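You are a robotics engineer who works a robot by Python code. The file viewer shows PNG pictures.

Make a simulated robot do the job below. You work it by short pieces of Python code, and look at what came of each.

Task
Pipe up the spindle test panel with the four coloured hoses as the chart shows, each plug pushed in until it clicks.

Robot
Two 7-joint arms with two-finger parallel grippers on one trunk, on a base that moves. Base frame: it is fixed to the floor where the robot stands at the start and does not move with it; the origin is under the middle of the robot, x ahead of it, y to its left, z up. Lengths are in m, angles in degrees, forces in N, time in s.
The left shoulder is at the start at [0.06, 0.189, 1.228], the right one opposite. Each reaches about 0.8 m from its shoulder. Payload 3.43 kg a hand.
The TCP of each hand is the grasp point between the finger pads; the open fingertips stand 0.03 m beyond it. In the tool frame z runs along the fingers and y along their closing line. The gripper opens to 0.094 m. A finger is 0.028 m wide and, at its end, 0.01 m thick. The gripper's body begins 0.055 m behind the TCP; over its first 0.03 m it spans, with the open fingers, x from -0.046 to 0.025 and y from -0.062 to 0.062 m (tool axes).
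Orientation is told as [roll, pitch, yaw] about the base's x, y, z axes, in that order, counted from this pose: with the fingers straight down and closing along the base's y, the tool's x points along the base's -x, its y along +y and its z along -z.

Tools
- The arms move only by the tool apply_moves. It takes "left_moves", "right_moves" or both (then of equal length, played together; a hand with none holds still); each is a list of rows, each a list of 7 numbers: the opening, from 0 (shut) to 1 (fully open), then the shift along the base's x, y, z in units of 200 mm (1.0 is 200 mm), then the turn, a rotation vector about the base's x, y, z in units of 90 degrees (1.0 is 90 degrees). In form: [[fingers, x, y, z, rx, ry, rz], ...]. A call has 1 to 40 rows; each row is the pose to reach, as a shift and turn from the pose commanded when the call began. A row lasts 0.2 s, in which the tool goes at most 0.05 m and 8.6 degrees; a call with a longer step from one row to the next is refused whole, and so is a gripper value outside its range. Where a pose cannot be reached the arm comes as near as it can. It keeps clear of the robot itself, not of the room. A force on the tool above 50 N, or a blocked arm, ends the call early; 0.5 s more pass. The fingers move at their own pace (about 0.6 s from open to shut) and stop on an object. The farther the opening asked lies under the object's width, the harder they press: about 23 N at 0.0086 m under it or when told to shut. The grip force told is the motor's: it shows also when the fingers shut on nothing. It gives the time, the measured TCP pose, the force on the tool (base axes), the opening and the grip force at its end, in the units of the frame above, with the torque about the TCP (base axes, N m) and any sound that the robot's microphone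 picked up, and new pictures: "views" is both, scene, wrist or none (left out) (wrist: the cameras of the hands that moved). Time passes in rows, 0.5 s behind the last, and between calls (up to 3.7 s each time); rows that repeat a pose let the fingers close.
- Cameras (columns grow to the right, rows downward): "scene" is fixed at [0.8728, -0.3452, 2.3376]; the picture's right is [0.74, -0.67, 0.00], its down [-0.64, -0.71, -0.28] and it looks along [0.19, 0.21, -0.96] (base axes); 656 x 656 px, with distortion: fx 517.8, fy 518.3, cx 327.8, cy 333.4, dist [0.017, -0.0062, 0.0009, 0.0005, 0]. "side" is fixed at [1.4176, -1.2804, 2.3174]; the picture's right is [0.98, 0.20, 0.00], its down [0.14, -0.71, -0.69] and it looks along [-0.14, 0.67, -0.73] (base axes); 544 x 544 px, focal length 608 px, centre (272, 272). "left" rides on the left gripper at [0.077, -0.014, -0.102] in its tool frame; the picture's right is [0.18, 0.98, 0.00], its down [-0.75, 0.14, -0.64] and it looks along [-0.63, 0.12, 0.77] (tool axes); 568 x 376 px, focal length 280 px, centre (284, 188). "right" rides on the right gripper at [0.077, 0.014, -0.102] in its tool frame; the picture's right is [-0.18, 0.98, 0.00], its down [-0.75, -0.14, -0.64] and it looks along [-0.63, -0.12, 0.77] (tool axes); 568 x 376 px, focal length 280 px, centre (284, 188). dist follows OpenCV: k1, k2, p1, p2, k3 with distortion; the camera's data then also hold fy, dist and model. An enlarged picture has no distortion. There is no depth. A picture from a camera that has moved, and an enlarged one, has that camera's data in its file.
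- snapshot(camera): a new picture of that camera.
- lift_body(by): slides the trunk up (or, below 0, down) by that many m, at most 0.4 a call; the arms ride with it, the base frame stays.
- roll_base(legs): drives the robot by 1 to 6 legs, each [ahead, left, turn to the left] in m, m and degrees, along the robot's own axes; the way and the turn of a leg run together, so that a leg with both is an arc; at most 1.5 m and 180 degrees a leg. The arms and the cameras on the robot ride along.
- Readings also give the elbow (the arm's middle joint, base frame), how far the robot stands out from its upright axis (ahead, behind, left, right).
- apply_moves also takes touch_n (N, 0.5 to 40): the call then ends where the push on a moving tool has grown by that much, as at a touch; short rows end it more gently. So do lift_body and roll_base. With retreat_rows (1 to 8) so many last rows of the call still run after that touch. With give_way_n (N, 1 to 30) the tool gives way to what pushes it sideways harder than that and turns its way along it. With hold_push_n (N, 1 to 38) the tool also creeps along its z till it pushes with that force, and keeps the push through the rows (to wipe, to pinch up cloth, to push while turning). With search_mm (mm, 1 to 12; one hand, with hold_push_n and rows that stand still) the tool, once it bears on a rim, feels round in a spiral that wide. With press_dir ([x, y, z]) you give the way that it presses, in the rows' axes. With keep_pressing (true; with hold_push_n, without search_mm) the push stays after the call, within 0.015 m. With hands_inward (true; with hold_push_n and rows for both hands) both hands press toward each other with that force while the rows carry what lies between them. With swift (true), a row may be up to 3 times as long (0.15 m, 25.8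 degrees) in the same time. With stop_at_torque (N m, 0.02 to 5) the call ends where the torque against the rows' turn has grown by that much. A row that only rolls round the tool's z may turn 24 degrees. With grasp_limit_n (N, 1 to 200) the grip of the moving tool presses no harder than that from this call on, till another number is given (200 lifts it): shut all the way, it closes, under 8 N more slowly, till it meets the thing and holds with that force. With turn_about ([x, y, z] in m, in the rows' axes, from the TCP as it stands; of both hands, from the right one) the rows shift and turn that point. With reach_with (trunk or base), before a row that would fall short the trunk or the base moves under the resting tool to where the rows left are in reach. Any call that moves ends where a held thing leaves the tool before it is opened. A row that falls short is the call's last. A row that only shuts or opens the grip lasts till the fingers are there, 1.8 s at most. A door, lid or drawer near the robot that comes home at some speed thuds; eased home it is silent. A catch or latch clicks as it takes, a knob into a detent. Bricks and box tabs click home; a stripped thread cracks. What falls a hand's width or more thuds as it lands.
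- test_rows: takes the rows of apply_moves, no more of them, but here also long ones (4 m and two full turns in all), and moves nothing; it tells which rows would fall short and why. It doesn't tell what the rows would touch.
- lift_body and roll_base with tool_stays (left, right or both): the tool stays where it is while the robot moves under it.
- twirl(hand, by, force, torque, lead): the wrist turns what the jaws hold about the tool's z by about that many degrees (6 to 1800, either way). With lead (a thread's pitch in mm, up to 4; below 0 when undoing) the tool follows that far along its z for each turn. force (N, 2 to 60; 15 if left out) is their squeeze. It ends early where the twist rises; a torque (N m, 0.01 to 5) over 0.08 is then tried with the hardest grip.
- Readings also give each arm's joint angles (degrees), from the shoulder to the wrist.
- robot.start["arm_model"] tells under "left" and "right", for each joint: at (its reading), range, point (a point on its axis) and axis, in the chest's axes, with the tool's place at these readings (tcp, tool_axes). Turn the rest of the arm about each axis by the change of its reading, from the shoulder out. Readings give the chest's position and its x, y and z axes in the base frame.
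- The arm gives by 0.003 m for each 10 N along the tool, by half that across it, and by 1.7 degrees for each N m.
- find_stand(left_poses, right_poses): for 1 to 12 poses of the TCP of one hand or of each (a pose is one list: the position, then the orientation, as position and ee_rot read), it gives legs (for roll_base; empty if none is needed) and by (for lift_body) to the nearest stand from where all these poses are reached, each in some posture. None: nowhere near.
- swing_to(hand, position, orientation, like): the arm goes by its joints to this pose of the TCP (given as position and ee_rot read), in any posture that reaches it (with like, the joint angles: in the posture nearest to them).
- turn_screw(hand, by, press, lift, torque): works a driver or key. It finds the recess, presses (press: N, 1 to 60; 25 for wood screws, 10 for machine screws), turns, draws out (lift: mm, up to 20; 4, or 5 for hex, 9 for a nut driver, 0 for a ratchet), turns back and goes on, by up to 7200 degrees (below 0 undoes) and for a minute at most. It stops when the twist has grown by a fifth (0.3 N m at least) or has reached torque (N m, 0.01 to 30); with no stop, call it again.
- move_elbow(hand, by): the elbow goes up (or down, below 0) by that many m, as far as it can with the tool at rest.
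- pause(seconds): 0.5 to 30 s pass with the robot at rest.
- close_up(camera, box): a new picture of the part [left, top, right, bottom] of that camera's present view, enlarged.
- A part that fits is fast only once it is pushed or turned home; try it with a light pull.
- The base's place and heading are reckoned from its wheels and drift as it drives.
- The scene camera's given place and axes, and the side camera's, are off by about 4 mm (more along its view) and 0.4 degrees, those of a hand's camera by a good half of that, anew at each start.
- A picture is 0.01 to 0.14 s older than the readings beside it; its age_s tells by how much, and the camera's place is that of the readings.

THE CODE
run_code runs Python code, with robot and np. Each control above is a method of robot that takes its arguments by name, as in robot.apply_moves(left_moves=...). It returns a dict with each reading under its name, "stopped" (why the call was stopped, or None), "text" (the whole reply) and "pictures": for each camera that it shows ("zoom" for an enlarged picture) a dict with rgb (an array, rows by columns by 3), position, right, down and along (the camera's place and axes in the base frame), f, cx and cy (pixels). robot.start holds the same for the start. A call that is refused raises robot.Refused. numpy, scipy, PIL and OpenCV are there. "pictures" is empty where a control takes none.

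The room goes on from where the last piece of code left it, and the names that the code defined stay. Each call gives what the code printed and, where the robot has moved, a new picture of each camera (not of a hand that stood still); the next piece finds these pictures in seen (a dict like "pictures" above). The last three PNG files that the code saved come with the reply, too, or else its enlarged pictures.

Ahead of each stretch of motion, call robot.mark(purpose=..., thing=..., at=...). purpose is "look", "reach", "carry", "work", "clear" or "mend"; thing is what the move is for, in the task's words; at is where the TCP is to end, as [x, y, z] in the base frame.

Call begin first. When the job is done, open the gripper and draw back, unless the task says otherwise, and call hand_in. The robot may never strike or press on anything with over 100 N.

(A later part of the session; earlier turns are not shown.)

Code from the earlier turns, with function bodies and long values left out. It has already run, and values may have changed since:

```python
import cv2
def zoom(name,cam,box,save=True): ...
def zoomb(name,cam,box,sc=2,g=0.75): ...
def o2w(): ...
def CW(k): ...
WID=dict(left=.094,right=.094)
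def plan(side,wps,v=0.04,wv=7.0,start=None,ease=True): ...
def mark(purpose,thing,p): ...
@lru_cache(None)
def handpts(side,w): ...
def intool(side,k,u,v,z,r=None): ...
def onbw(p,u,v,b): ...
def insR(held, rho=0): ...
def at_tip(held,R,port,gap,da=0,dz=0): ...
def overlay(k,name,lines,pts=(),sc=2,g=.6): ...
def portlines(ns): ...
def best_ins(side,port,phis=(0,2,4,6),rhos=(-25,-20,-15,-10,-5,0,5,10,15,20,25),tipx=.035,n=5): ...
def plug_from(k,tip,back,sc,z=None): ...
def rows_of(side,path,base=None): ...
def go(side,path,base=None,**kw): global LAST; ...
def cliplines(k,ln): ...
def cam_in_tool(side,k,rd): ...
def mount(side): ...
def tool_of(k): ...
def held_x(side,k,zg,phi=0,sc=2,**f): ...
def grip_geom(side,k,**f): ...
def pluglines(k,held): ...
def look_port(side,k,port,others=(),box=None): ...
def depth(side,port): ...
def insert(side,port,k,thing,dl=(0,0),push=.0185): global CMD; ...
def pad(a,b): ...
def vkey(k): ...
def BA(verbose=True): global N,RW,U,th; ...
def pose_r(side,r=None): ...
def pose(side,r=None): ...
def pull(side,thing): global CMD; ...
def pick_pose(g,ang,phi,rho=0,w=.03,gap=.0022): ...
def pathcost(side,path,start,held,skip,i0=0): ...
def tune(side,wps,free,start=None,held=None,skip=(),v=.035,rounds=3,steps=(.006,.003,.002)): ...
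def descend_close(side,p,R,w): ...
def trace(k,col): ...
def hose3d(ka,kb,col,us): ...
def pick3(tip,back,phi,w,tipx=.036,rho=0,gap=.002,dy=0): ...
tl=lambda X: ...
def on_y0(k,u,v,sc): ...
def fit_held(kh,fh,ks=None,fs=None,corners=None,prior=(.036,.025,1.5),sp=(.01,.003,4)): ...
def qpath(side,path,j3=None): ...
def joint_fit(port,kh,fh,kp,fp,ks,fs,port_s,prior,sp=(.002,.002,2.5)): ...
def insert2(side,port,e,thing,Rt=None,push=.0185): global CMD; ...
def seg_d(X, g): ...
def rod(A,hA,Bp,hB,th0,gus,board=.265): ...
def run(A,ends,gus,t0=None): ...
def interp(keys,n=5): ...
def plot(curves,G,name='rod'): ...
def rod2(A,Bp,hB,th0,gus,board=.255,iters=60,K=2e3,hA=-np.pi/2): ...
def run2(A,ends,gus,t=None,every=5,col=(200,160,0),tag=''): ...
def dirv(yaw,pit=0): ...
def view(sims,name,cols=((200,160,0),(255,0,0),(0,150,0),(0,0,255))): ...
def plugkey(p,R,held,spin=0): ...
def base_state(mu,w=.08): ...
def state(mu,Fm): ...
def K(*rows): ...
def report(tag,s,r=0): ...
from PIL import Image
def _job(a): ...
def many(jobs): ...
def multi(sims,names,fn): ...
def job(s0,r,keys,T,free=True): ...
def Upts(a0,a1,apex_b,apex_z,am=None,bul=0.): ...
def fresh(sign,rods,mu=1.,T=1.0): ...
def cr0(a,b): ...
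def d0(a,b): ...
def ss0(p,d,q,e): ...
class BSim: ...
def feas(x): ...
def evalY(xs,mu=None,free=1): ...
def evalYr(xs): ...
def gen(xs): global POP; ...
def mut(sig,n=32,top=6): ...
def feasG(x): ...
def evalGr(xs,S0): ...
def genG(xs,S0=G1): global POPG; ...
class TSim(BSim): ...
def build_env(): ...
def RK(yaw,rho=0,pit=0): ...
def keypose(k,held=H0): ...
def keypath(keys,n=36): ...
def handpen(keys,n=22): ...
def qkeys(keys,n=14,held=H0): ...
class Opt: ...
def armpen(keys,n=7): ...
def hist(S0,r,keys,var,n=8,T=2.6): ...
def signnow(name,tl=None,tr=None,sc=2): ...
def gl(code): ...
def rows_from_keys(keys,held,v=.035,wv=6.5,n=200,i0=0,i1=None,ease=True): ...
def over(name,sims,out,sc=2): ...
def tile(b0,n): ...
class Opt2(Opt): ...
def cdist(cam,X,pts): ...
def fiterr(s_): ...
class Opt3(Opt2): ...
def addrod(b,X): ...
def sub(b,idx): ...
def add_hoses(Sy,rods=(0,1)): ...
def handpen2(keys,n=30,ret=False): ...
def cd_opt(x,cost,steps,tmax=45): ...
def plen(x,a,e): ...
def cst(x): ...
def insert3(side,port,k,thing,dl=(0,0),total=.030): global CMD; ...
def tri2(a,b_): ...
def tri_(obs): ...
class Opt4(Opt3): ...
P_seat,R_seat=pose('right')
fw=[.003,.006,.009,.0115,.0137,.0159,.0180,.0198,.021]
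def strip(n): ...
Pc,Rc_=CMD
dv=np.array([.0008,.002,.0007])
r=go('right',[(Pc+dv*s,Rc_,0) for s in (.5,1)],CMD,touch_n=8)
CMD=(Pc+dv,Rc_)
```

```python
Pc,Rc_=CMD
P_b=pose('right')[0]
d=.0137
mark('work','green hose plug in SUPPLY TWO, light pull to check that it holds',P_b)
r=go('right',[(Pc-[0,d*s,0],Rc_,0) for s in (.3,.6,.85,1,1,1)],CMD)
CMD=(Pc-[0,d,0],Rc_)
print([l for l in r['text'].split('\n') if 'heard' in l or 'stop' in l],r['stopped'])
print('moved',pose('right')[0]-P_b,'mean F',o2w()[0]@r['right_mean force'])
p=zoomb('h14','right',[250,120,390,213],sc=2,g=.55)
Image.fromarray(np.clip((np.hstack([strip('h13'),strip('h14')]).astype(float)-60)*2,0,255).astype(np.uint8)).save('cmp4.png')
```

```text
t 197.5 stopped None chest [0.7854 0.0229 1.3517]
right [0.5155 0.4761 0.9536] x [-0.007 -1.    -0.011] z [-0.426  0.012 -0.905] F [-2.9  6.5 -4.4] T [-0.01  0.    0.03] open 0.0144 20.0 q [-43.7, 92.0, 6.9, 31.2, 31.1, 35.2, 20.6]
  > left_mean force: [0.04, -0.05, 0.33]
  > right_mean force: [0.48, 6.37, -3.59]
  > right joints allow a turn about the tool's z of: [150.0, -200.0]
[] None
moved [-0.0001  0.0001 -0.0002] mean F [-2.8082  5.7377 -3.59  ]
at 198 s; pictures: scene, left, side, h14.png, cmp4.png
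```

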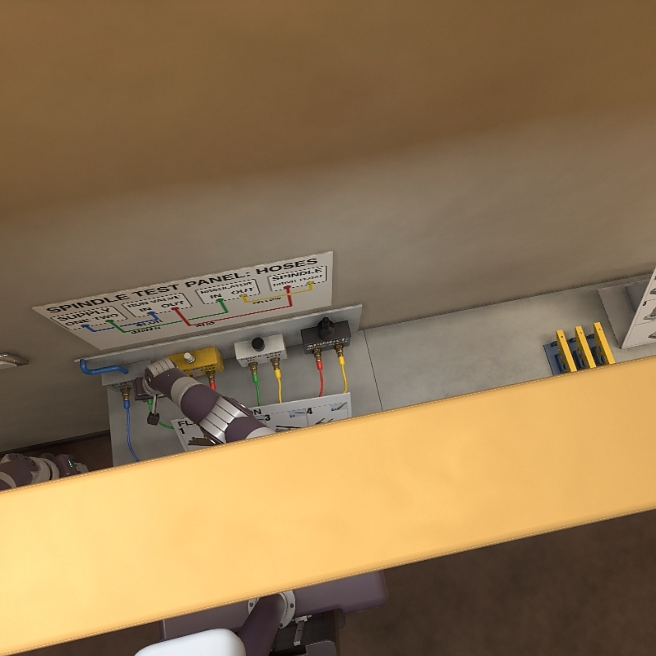

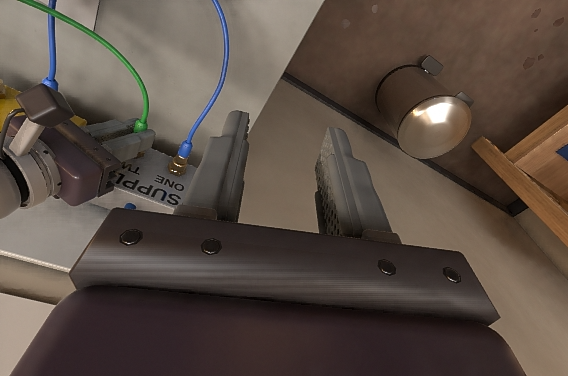

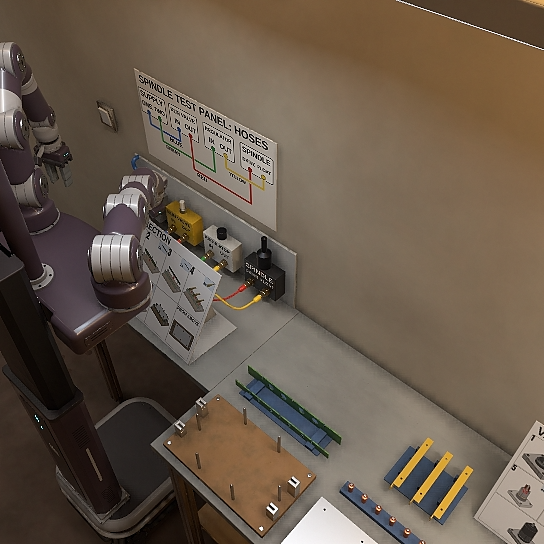

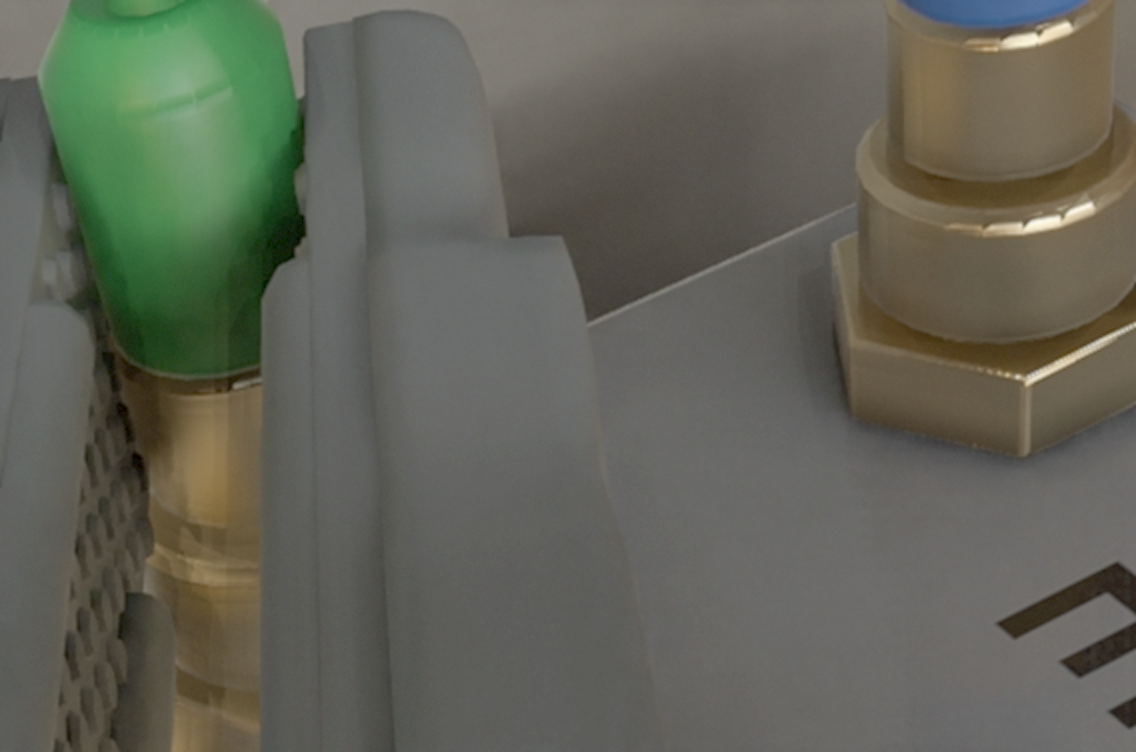

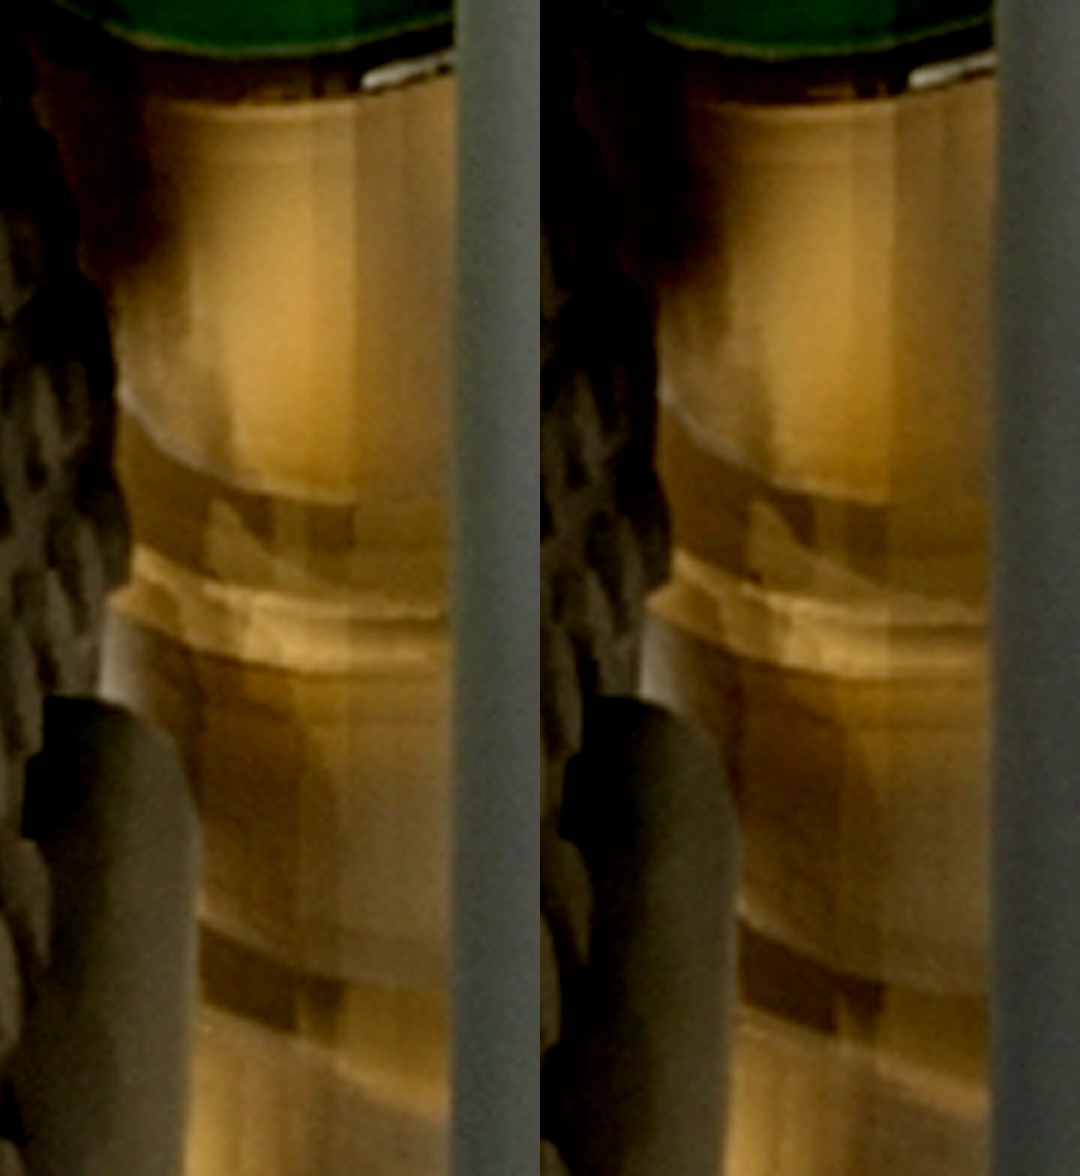

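```python
Pc,Rc_=CMD
P1=Pc+np.array([-.0008,-.001,-.0007])
mark('mend','green hose plug in SUPPLY TWO, gripped 4 mm farther back to press it fully home',P_b-[0,.004,0])
r=go('right',[(Pc,Rc_,.020),(P1,Rc_,.020),(P1,Rc_,0),(P1,Rc_,0)],CMD)
CMD=(P1,Rc_)
Pg=pose('right')[0]
print([l for l in r['text'].split('\n') if 'heard' in l or 'stop' in l],r['stopped'],'moved',Pg-P_b,r['right_opening'],r['right_finger_force'])
if r['stopped'] is None and .013<r['right_opening']<.016 and r['right_finger_force']>15 and -.0065<(Pg-P_b)[1]<-.002:
    Pc,Rc_=CMD
    dv=np.array([.0005,.011,.0007])
    mark('work','green hose plug, pressed fully home in SUPPLY TWO',Pg+[0,.001,0])
    r=go('right',[(Pc+dv*s,Rc_,0) for s in (.25,.5,.7,.87,1)],CMD,touch_n=25)
    CMD=(Pc+dv,Rc_)
    print([l for l in r['text'].split('\n') if 'heard' in l or 'stop' in l],r['stopped'],'moved',pose('right')[0]-Pg)
p=zoomb('h15','right',[250,120,390,213],sc=2,g=.55)
Image.fromarray(np.clip((np.hstack([strip('h9'),strip('h15')]).astype(float)-60)*2,0,255).astype(np.uint8)).save('cmp4.png')
```

```text
t 199.3 stopped None chest [0.7884 0.0236 1.3518]
right [0.5154 0.4747 0.9532] x [-0.009 -1.    -0.011] z [-0.422  0.014 -0.906] F [-0.3  5.3  0.9] T [0.08 0.01 0.02] open 0.0144 22.9 q [-43.9, 91.6, 7.1, 31.7, 30.9, 34.9, 21.0]
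  > left_mean force: [0.05, 0.09, 0.07]
  > right_mean force: [1.95, 5.12, -0.33]
  > right joints allow a turn about the tool's z of: [150.0, -200.0]
[] None moved [-0.0003 -0.0013 -0.0006] 0.0144 22.9
at 199 s; pictures: scene, side, h15.png, cmp4.png
```

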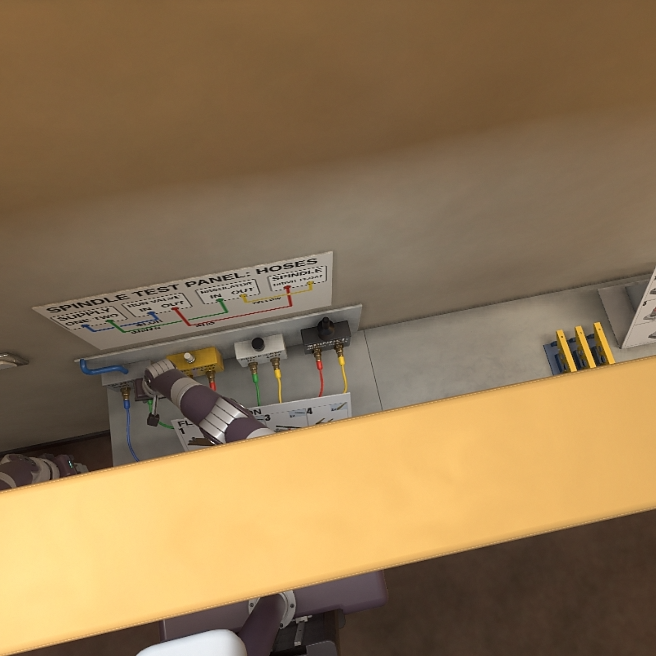

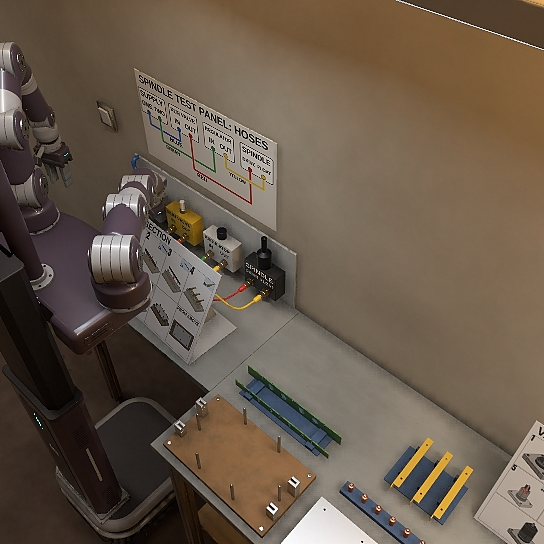

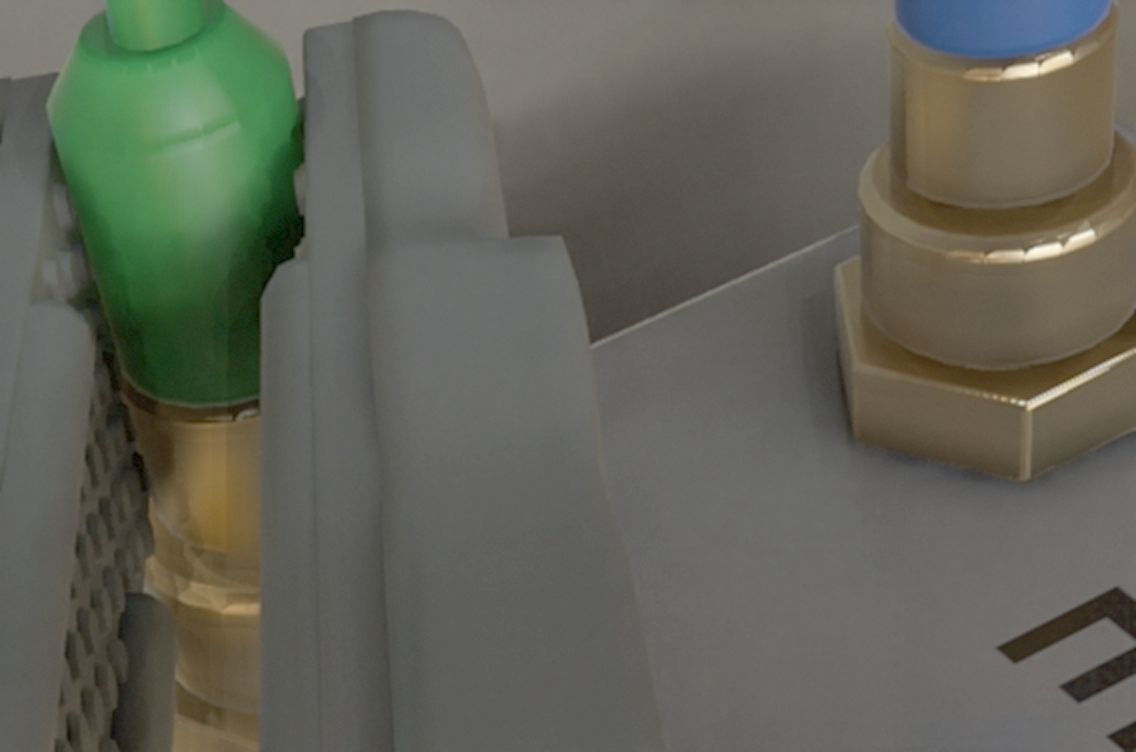

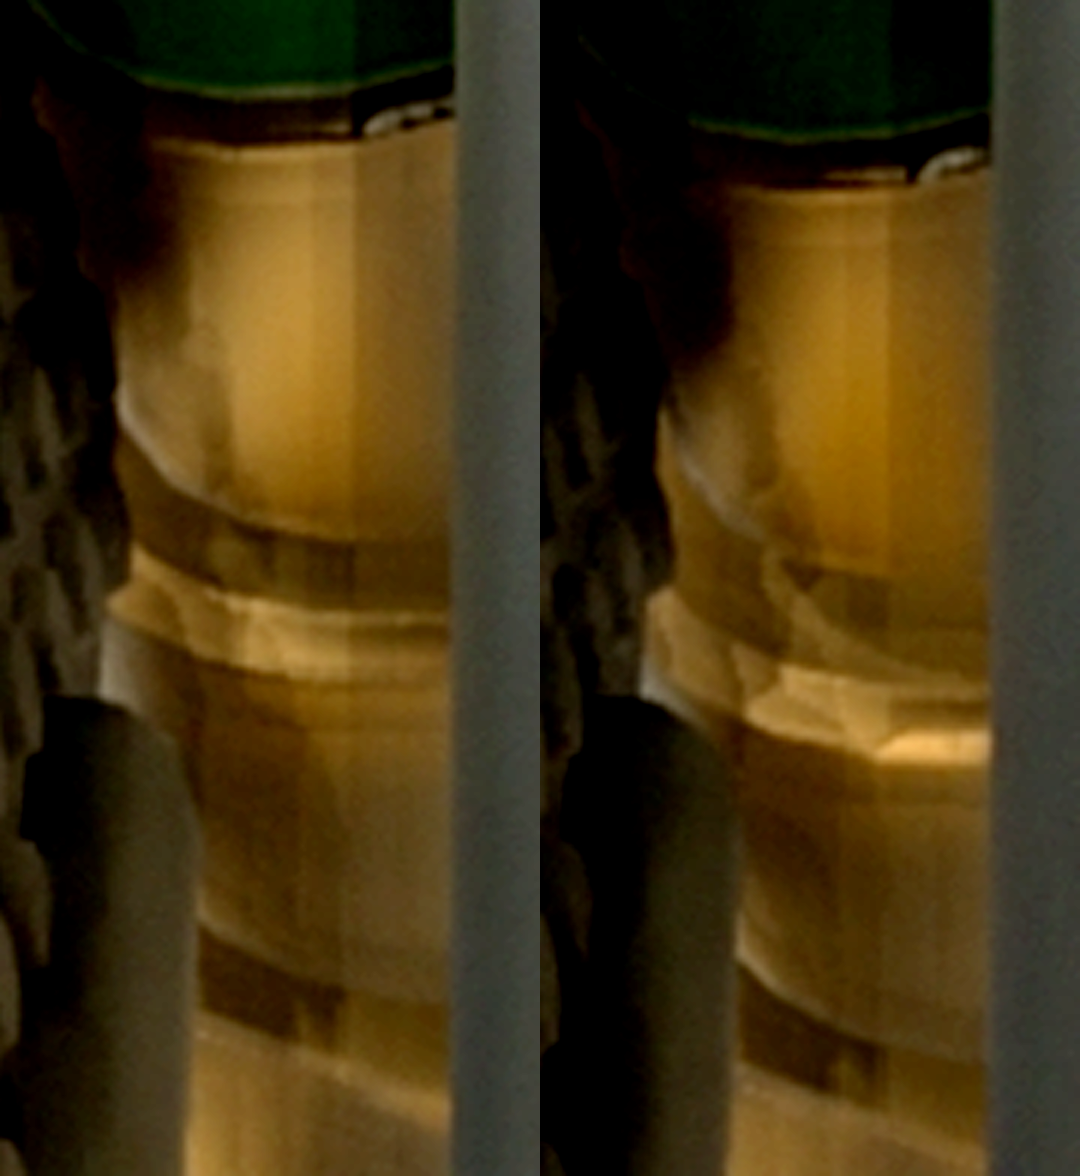

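```python
Pc,Rc_=CMD
dv=np.array([.0006,.0135,.0012])
mark('work','green hose plug, pressed fully home in SUPPLY TWO',Pg+[0,.001,0])
r=go('right',[(Pc+dv*s,Rc_,0) for s in (.25,.5,.7,.87,1)],CMD,touch_n=30)
CMD=(Pc+dv,Rc_)
print([l for l in r['text'].split('\n') if 'heard' in l or 'stop' in l],r['stopped'],'moved',pose('right')[0]-Pg)
p=zoomb('h16','right',[250,120,390,213],sc=2,g=.55)
Image.fromarray(np.clip((np.hstack([strip('h9'),strip('h16')]).astype(float)-60)*2,0,255).astype(np.uint8)).save('cmp4.png')
```

```text
t 200.8 stopped None chest [0.7885 0.0171 1.3536]
right [0.516  0.4768 0.9539] x [-0.001 -1.    -0.001] z [-0.418  0.001 -0.909] F [ -0.1 -20.6   3.4] T [-0.06  0.02  0.06] open 0.0144 23.6 q [-43.3, 98.0, 1.4, 26.5, 28.4, 40.0, 23.8]
  > right joints allow a turn about the tool's z of: [150.0, -200.0]
[] None moved [0.0006 0.0021 0.0007]
at 201 s; pictures: scene, left, side, h16.png, cmp4.png
```

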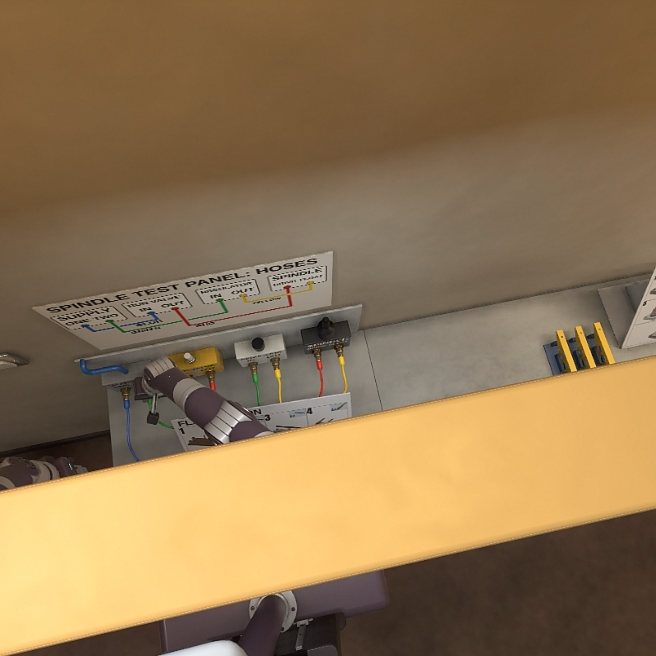

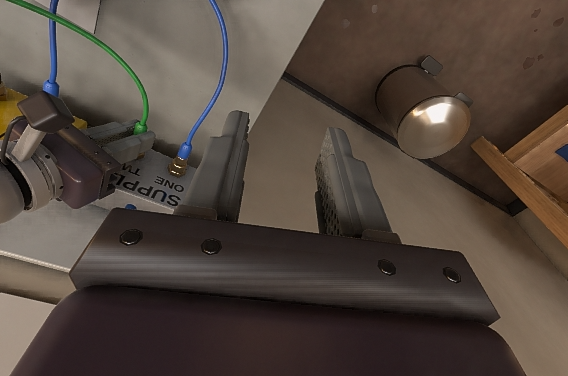

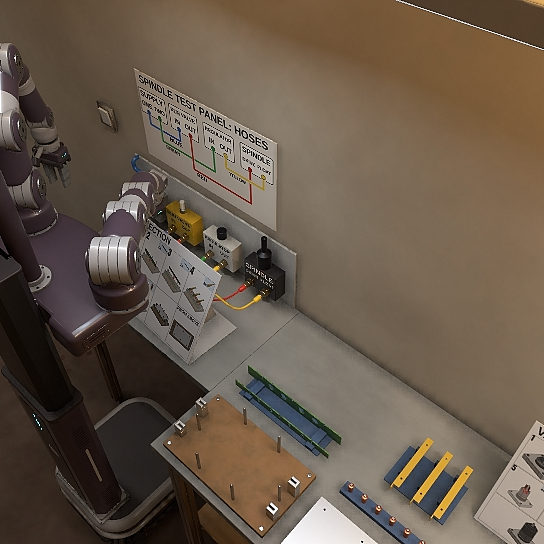

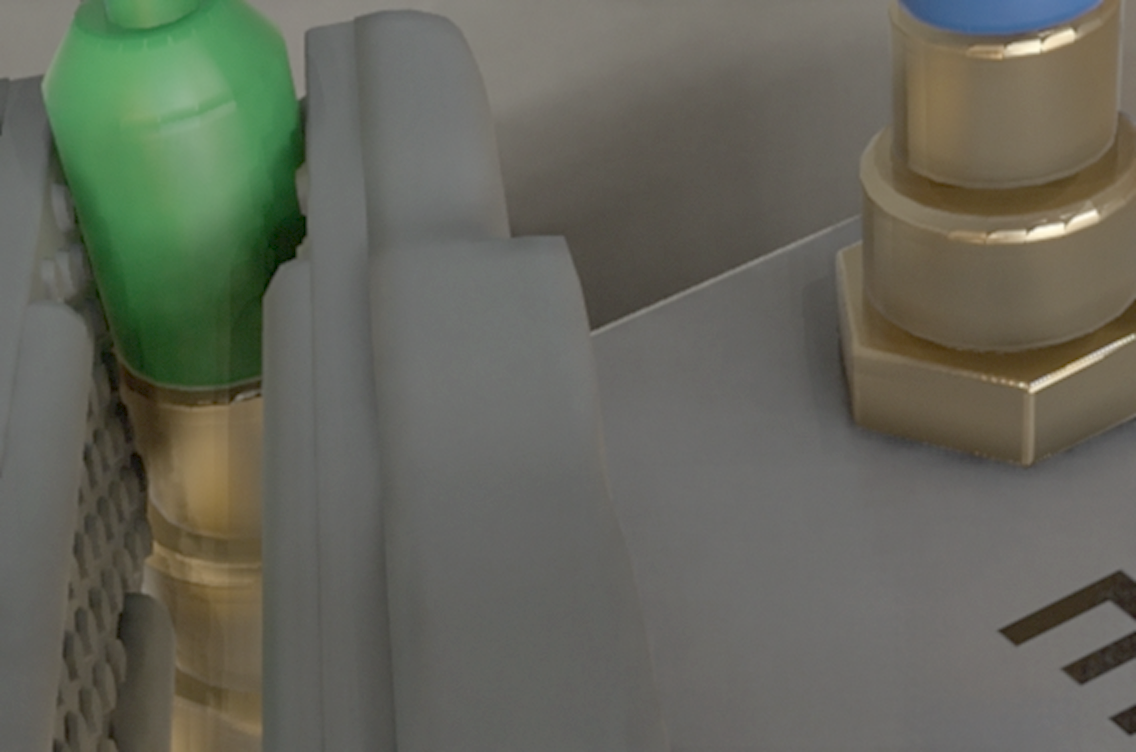

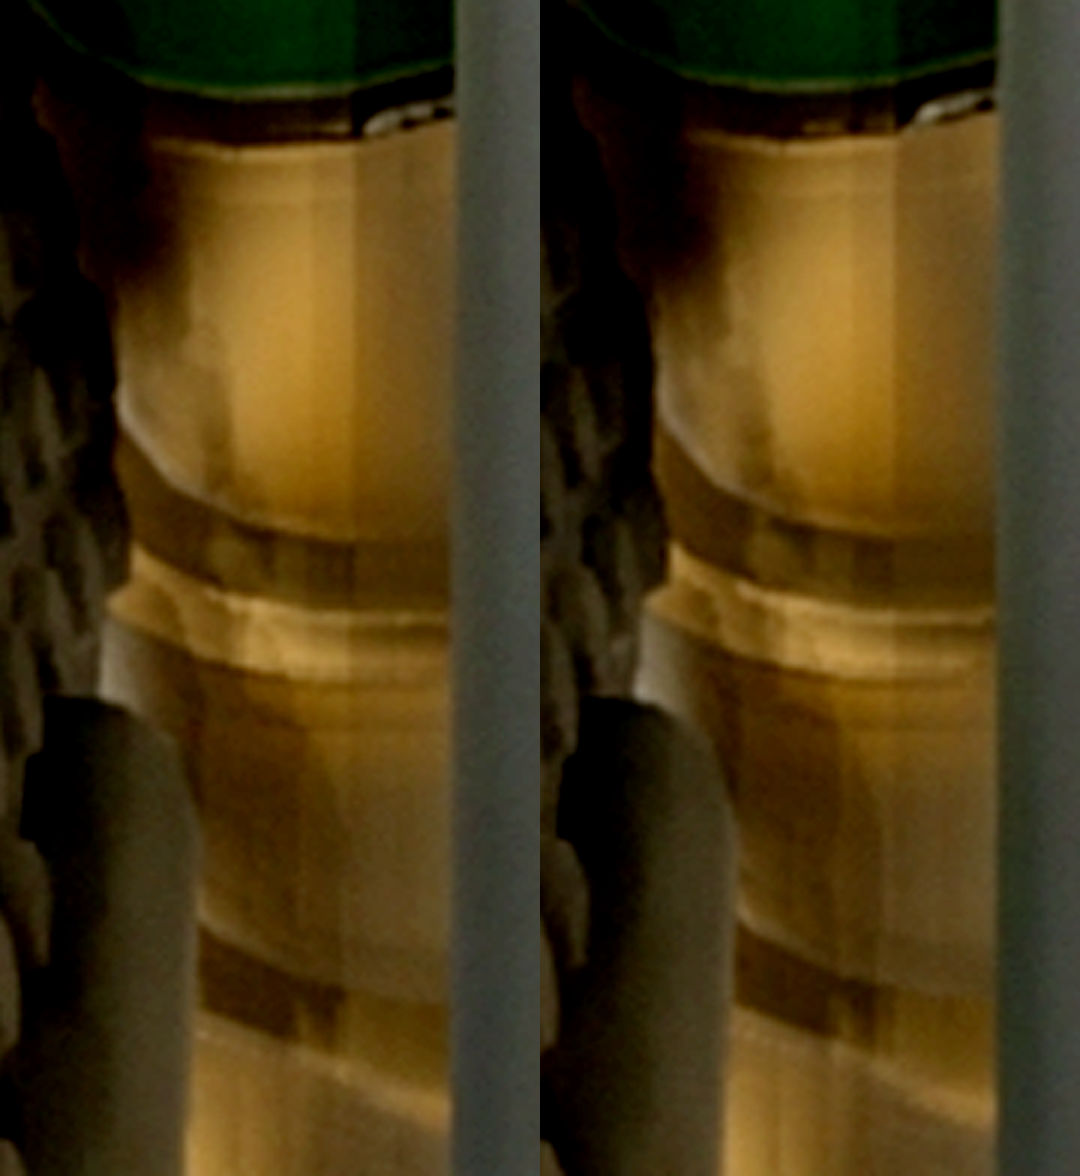

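```python
p0,Rs0=pose('right');up=-Rs0[:,2]
base=(p0+np.array([.0005,.0098,.0011]),Rs0)
WID['right']=.03
wps=[(p0+up*.02+[0,-.006,0],Rs0,.03),([.535,.455,1.02],RK(90,22,0),.035),([.555,.452,1.11],RK(90,18,-5),.05),([.62,.42,1.22],RK(90,12,-12),.06),([.76,.35,1.28],RK(90,5,-18),.06)]
ret=plan('right',wps,start=(p0,Rs0),v=.035)
WID['right']=0
path=[(base[0]+(p0-base[0])*s,Rs0,0) for s in (.45,.85,1)]+[(p0,Rs0,.03)]+ret
rows=rows_of('right',path,base)
print(len(rows))
t=robot.test_rows(right_moves=rows);print(t['text'][:600])
for q in path: print(q[0].round(4),round(q[2],3))
```

```text
19
every row is in reach
[0.5163 0.4822 0.9545] 0
[0.5161 0.4783 0.9541] 0
[0.516  0.4768 0.9539] 0
[0.516  0.4768 0.9539] 0.03
[0.5233 0.4718 0.9689] 0.03
[0.5311 0.4596 1.0004] 0.032
[0.5379 0.4543 1.0337] 0.037
[0.5445 0.4534 1.0678] 0.043
[0.5524 0.4524 1.1015] 0.049
[0.5639 0.4491 1.134 ] 0.053
[0.5785 0.4421 1.1647] 0.056
[0.596  0.4326 1.1931] 0.059
[0.6174 0.4213 1.2178] 0.06
[0.6431 0.4085 1.2373] 0.06
[0.6705 0.3948 1.2535] 0.06
[0.6994 0.3804 1.2662] 0.06
[0.7293 0.3654 1.2752] 0.06
[0.7507 0.3546 1.279 ] 0.06
[0.76 0.35 1.28] 0.06
at 201 s; pictures: scene, side
```

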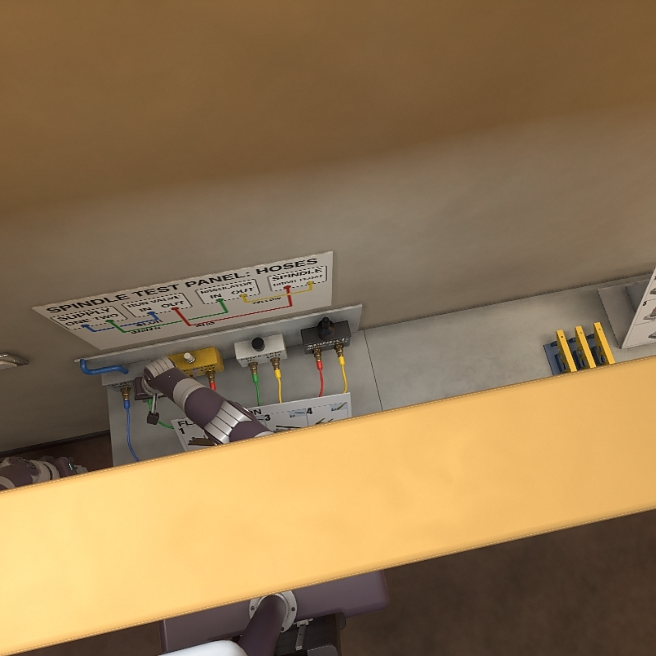

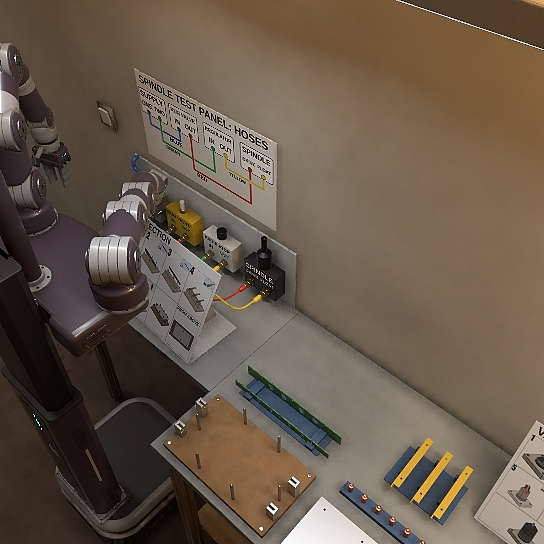

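```python
mark('clear','green hose plug in SUPPLY TWO',np.array([.76,.35,1.28]))
r=go('right',path[:4],base)
print([l for l in r['text'].split('\n') if 'heard' in l],r['right_opening'])
if r['stopped'] is None and r['right_opening']>.024:
    r=go('right',ret,(p0,Rs0))
    print([l for l in r['text'].split('\n') if 'heard' in l],r['stopped'])
zoomb('f1','scene',[90,320,370,470],sc=2,g=.8)
zoomb('f2','left',[105,115,205,190],sc=2,g=.7)
zoomb('f3','side',[120,150,310,340],sc=2,g=.8)
```

```text
t 201.9 stopped None chest [0.7888 0.0216 1.3532]
right [0.5174 0.4764 0.9534] x [-0.009 -1.    -0.007] z [-0.424  0.01  -0.905] F [-0.2 -0.4 -0.2] T [ 0.02  0.01 -0.02] open 0.0303 0.1 q [-43.6, 93.1, 5.9, 30.3, 30.7, 36.1, 21.2]
  > right joints allow a turn about the tool's z of: [150.0, -200.0]
[] 0.0303
t 205.3 stopped None chest [0.7885 0.0216 1.353 ]
right [0.7609 0.3484 1.2784] x [-0.001 -0.948 -0.317] z [-0.102  0.316 -0.943] F [-0.2 -0.4  0. ] T [0.03 0.02 0.02] open 0.06 0.1 q [-44.2, -6.4, 27.4, 116.0, -19.1, 26.7, 59.3]
  > right joints allow a turn about the tool's z of: [110.0, -230.0]
[] None
at 205 s; pictures: scene, right, left, side, f1.png, f2.png, f3.png
```

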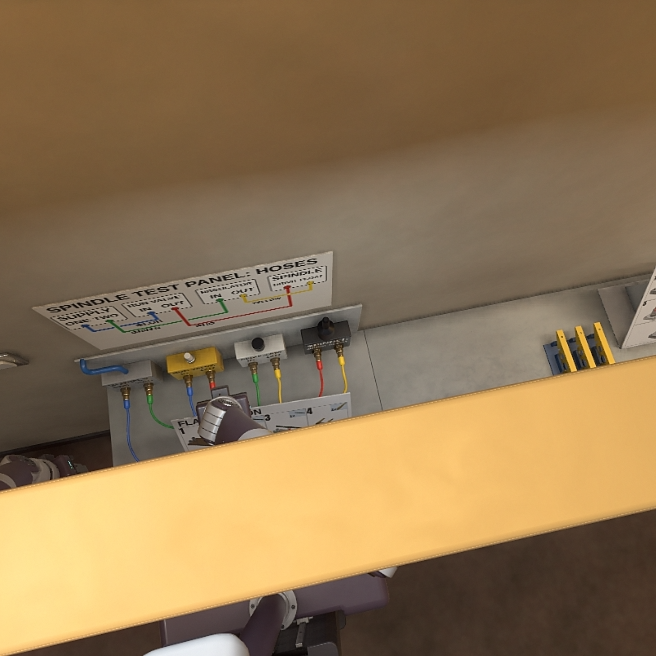

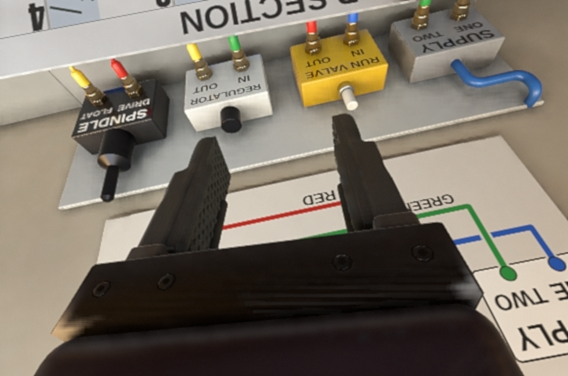

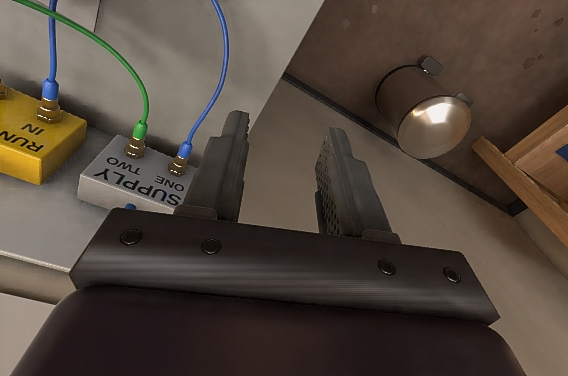

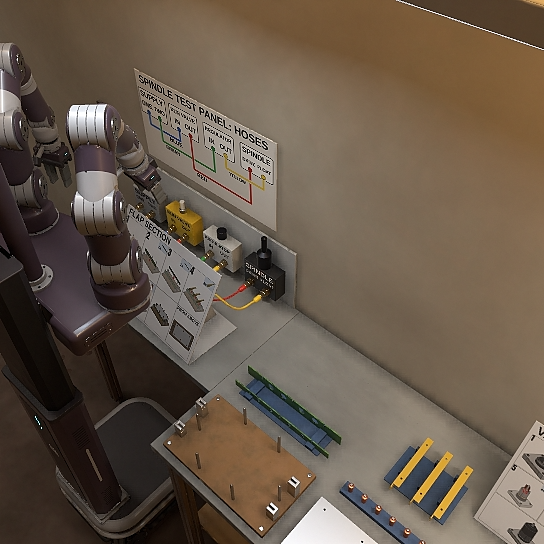

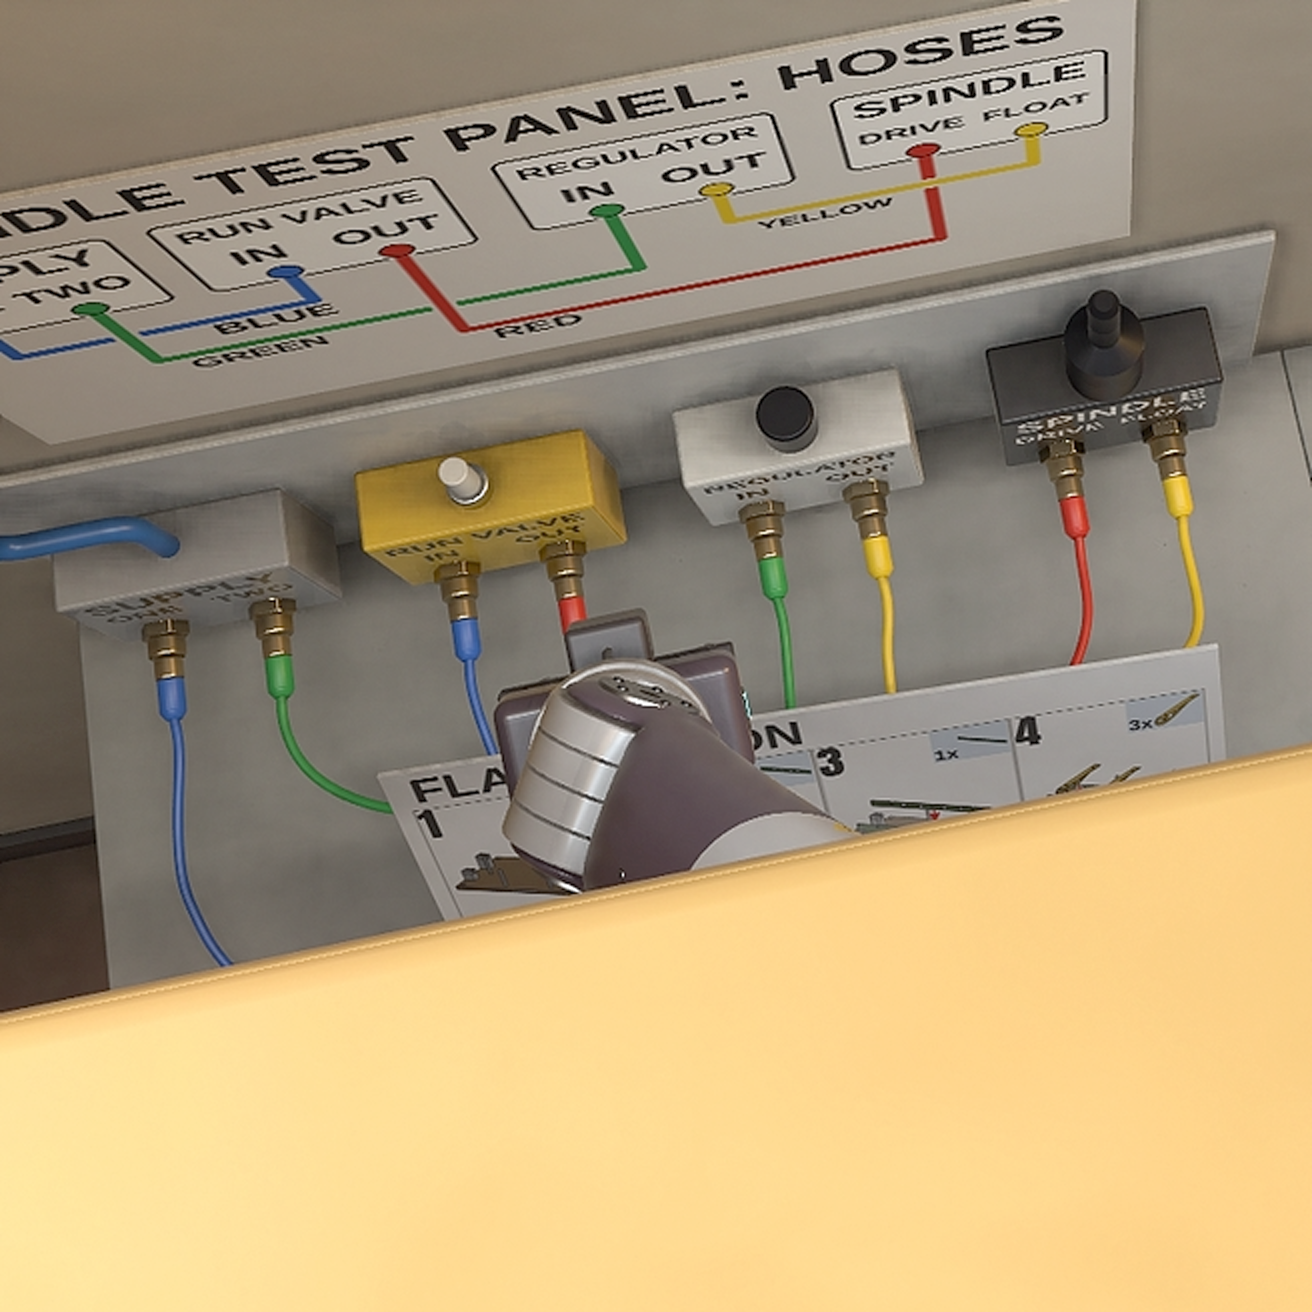

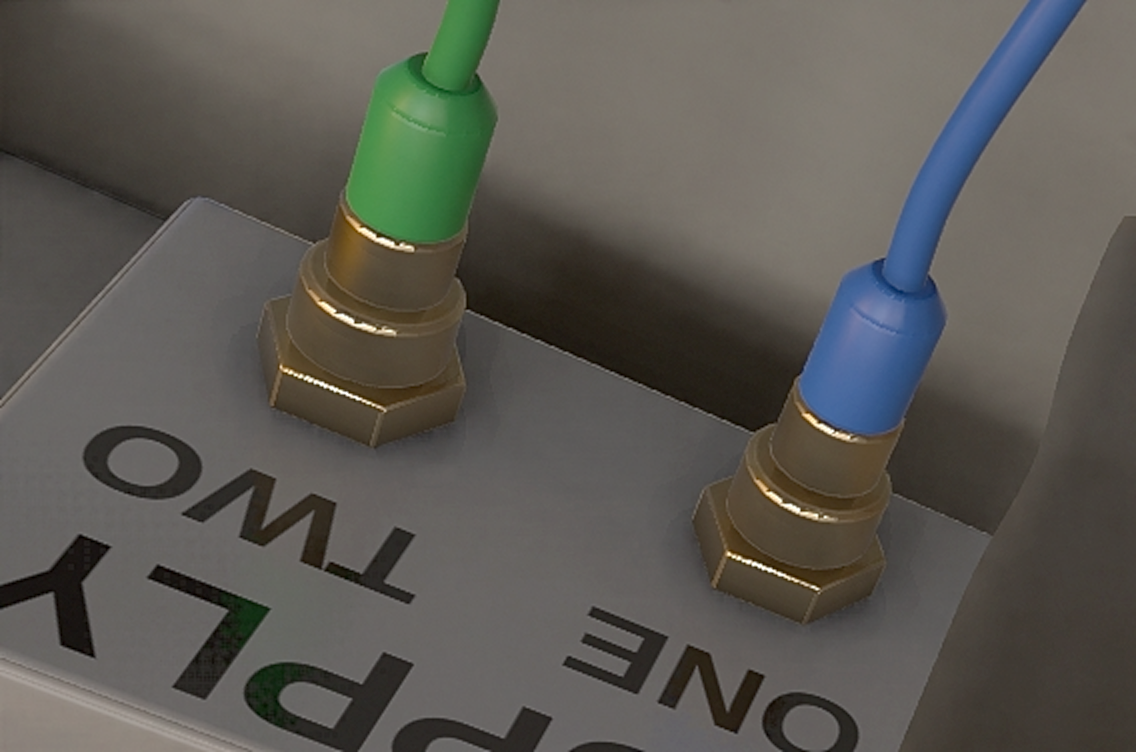

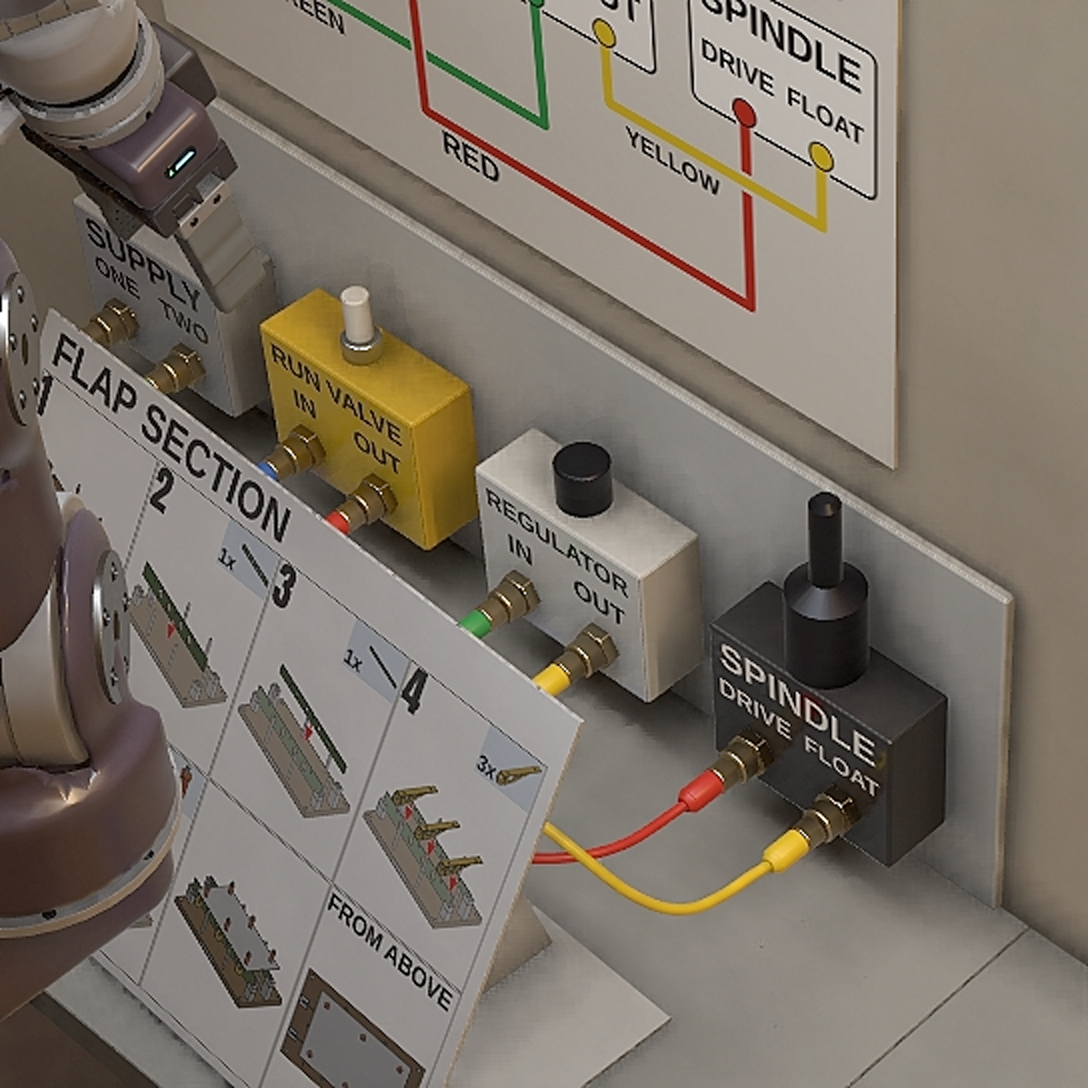

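```python
tiles=[]
for i,box in enumerate([[60,45,145,115],[175,28,260,98],[290,0,375,70]]):
    p=zoom('z%d'%i,'right',box,False);tiles.append(p['rgb'])
p=zoom('z3','left',[0,60,90,135],False);tiles.append(p['rgb'])
im=np.vstack([np.hstack(tiles[:2]),np.hstack(tiles[2:])])
Image.fromarray(np.clip((cv2.resize(im,None,fx=1.3,fy=1.3,interpolation=cv2.INTER_CUBIC)/255.)**.8*255,0,255).astype(np.uint8)).save('f4.png')
tiles=[]
for i,box in enumerate([[110,365,170,425],[170,355,230,415],[235,345,295,405],[300,330,360,390]]):
    p=zoom('zz%d'%i,'scene',box,False);tiles.append(p['rgb'])
im=np.vstack([np.hstack(tiles[:2]),np.hstack(tiles[2:])])
Image.fromarray(np.clip((im/255.)**.8*255,0,255).astype(np.uint8)).save('f5.png')
zoomb('sg1','scene',[160,340,380,460],sc=2)
```

```text
at 205 s; pictures: f4.png, f5.png, sg1.png
```

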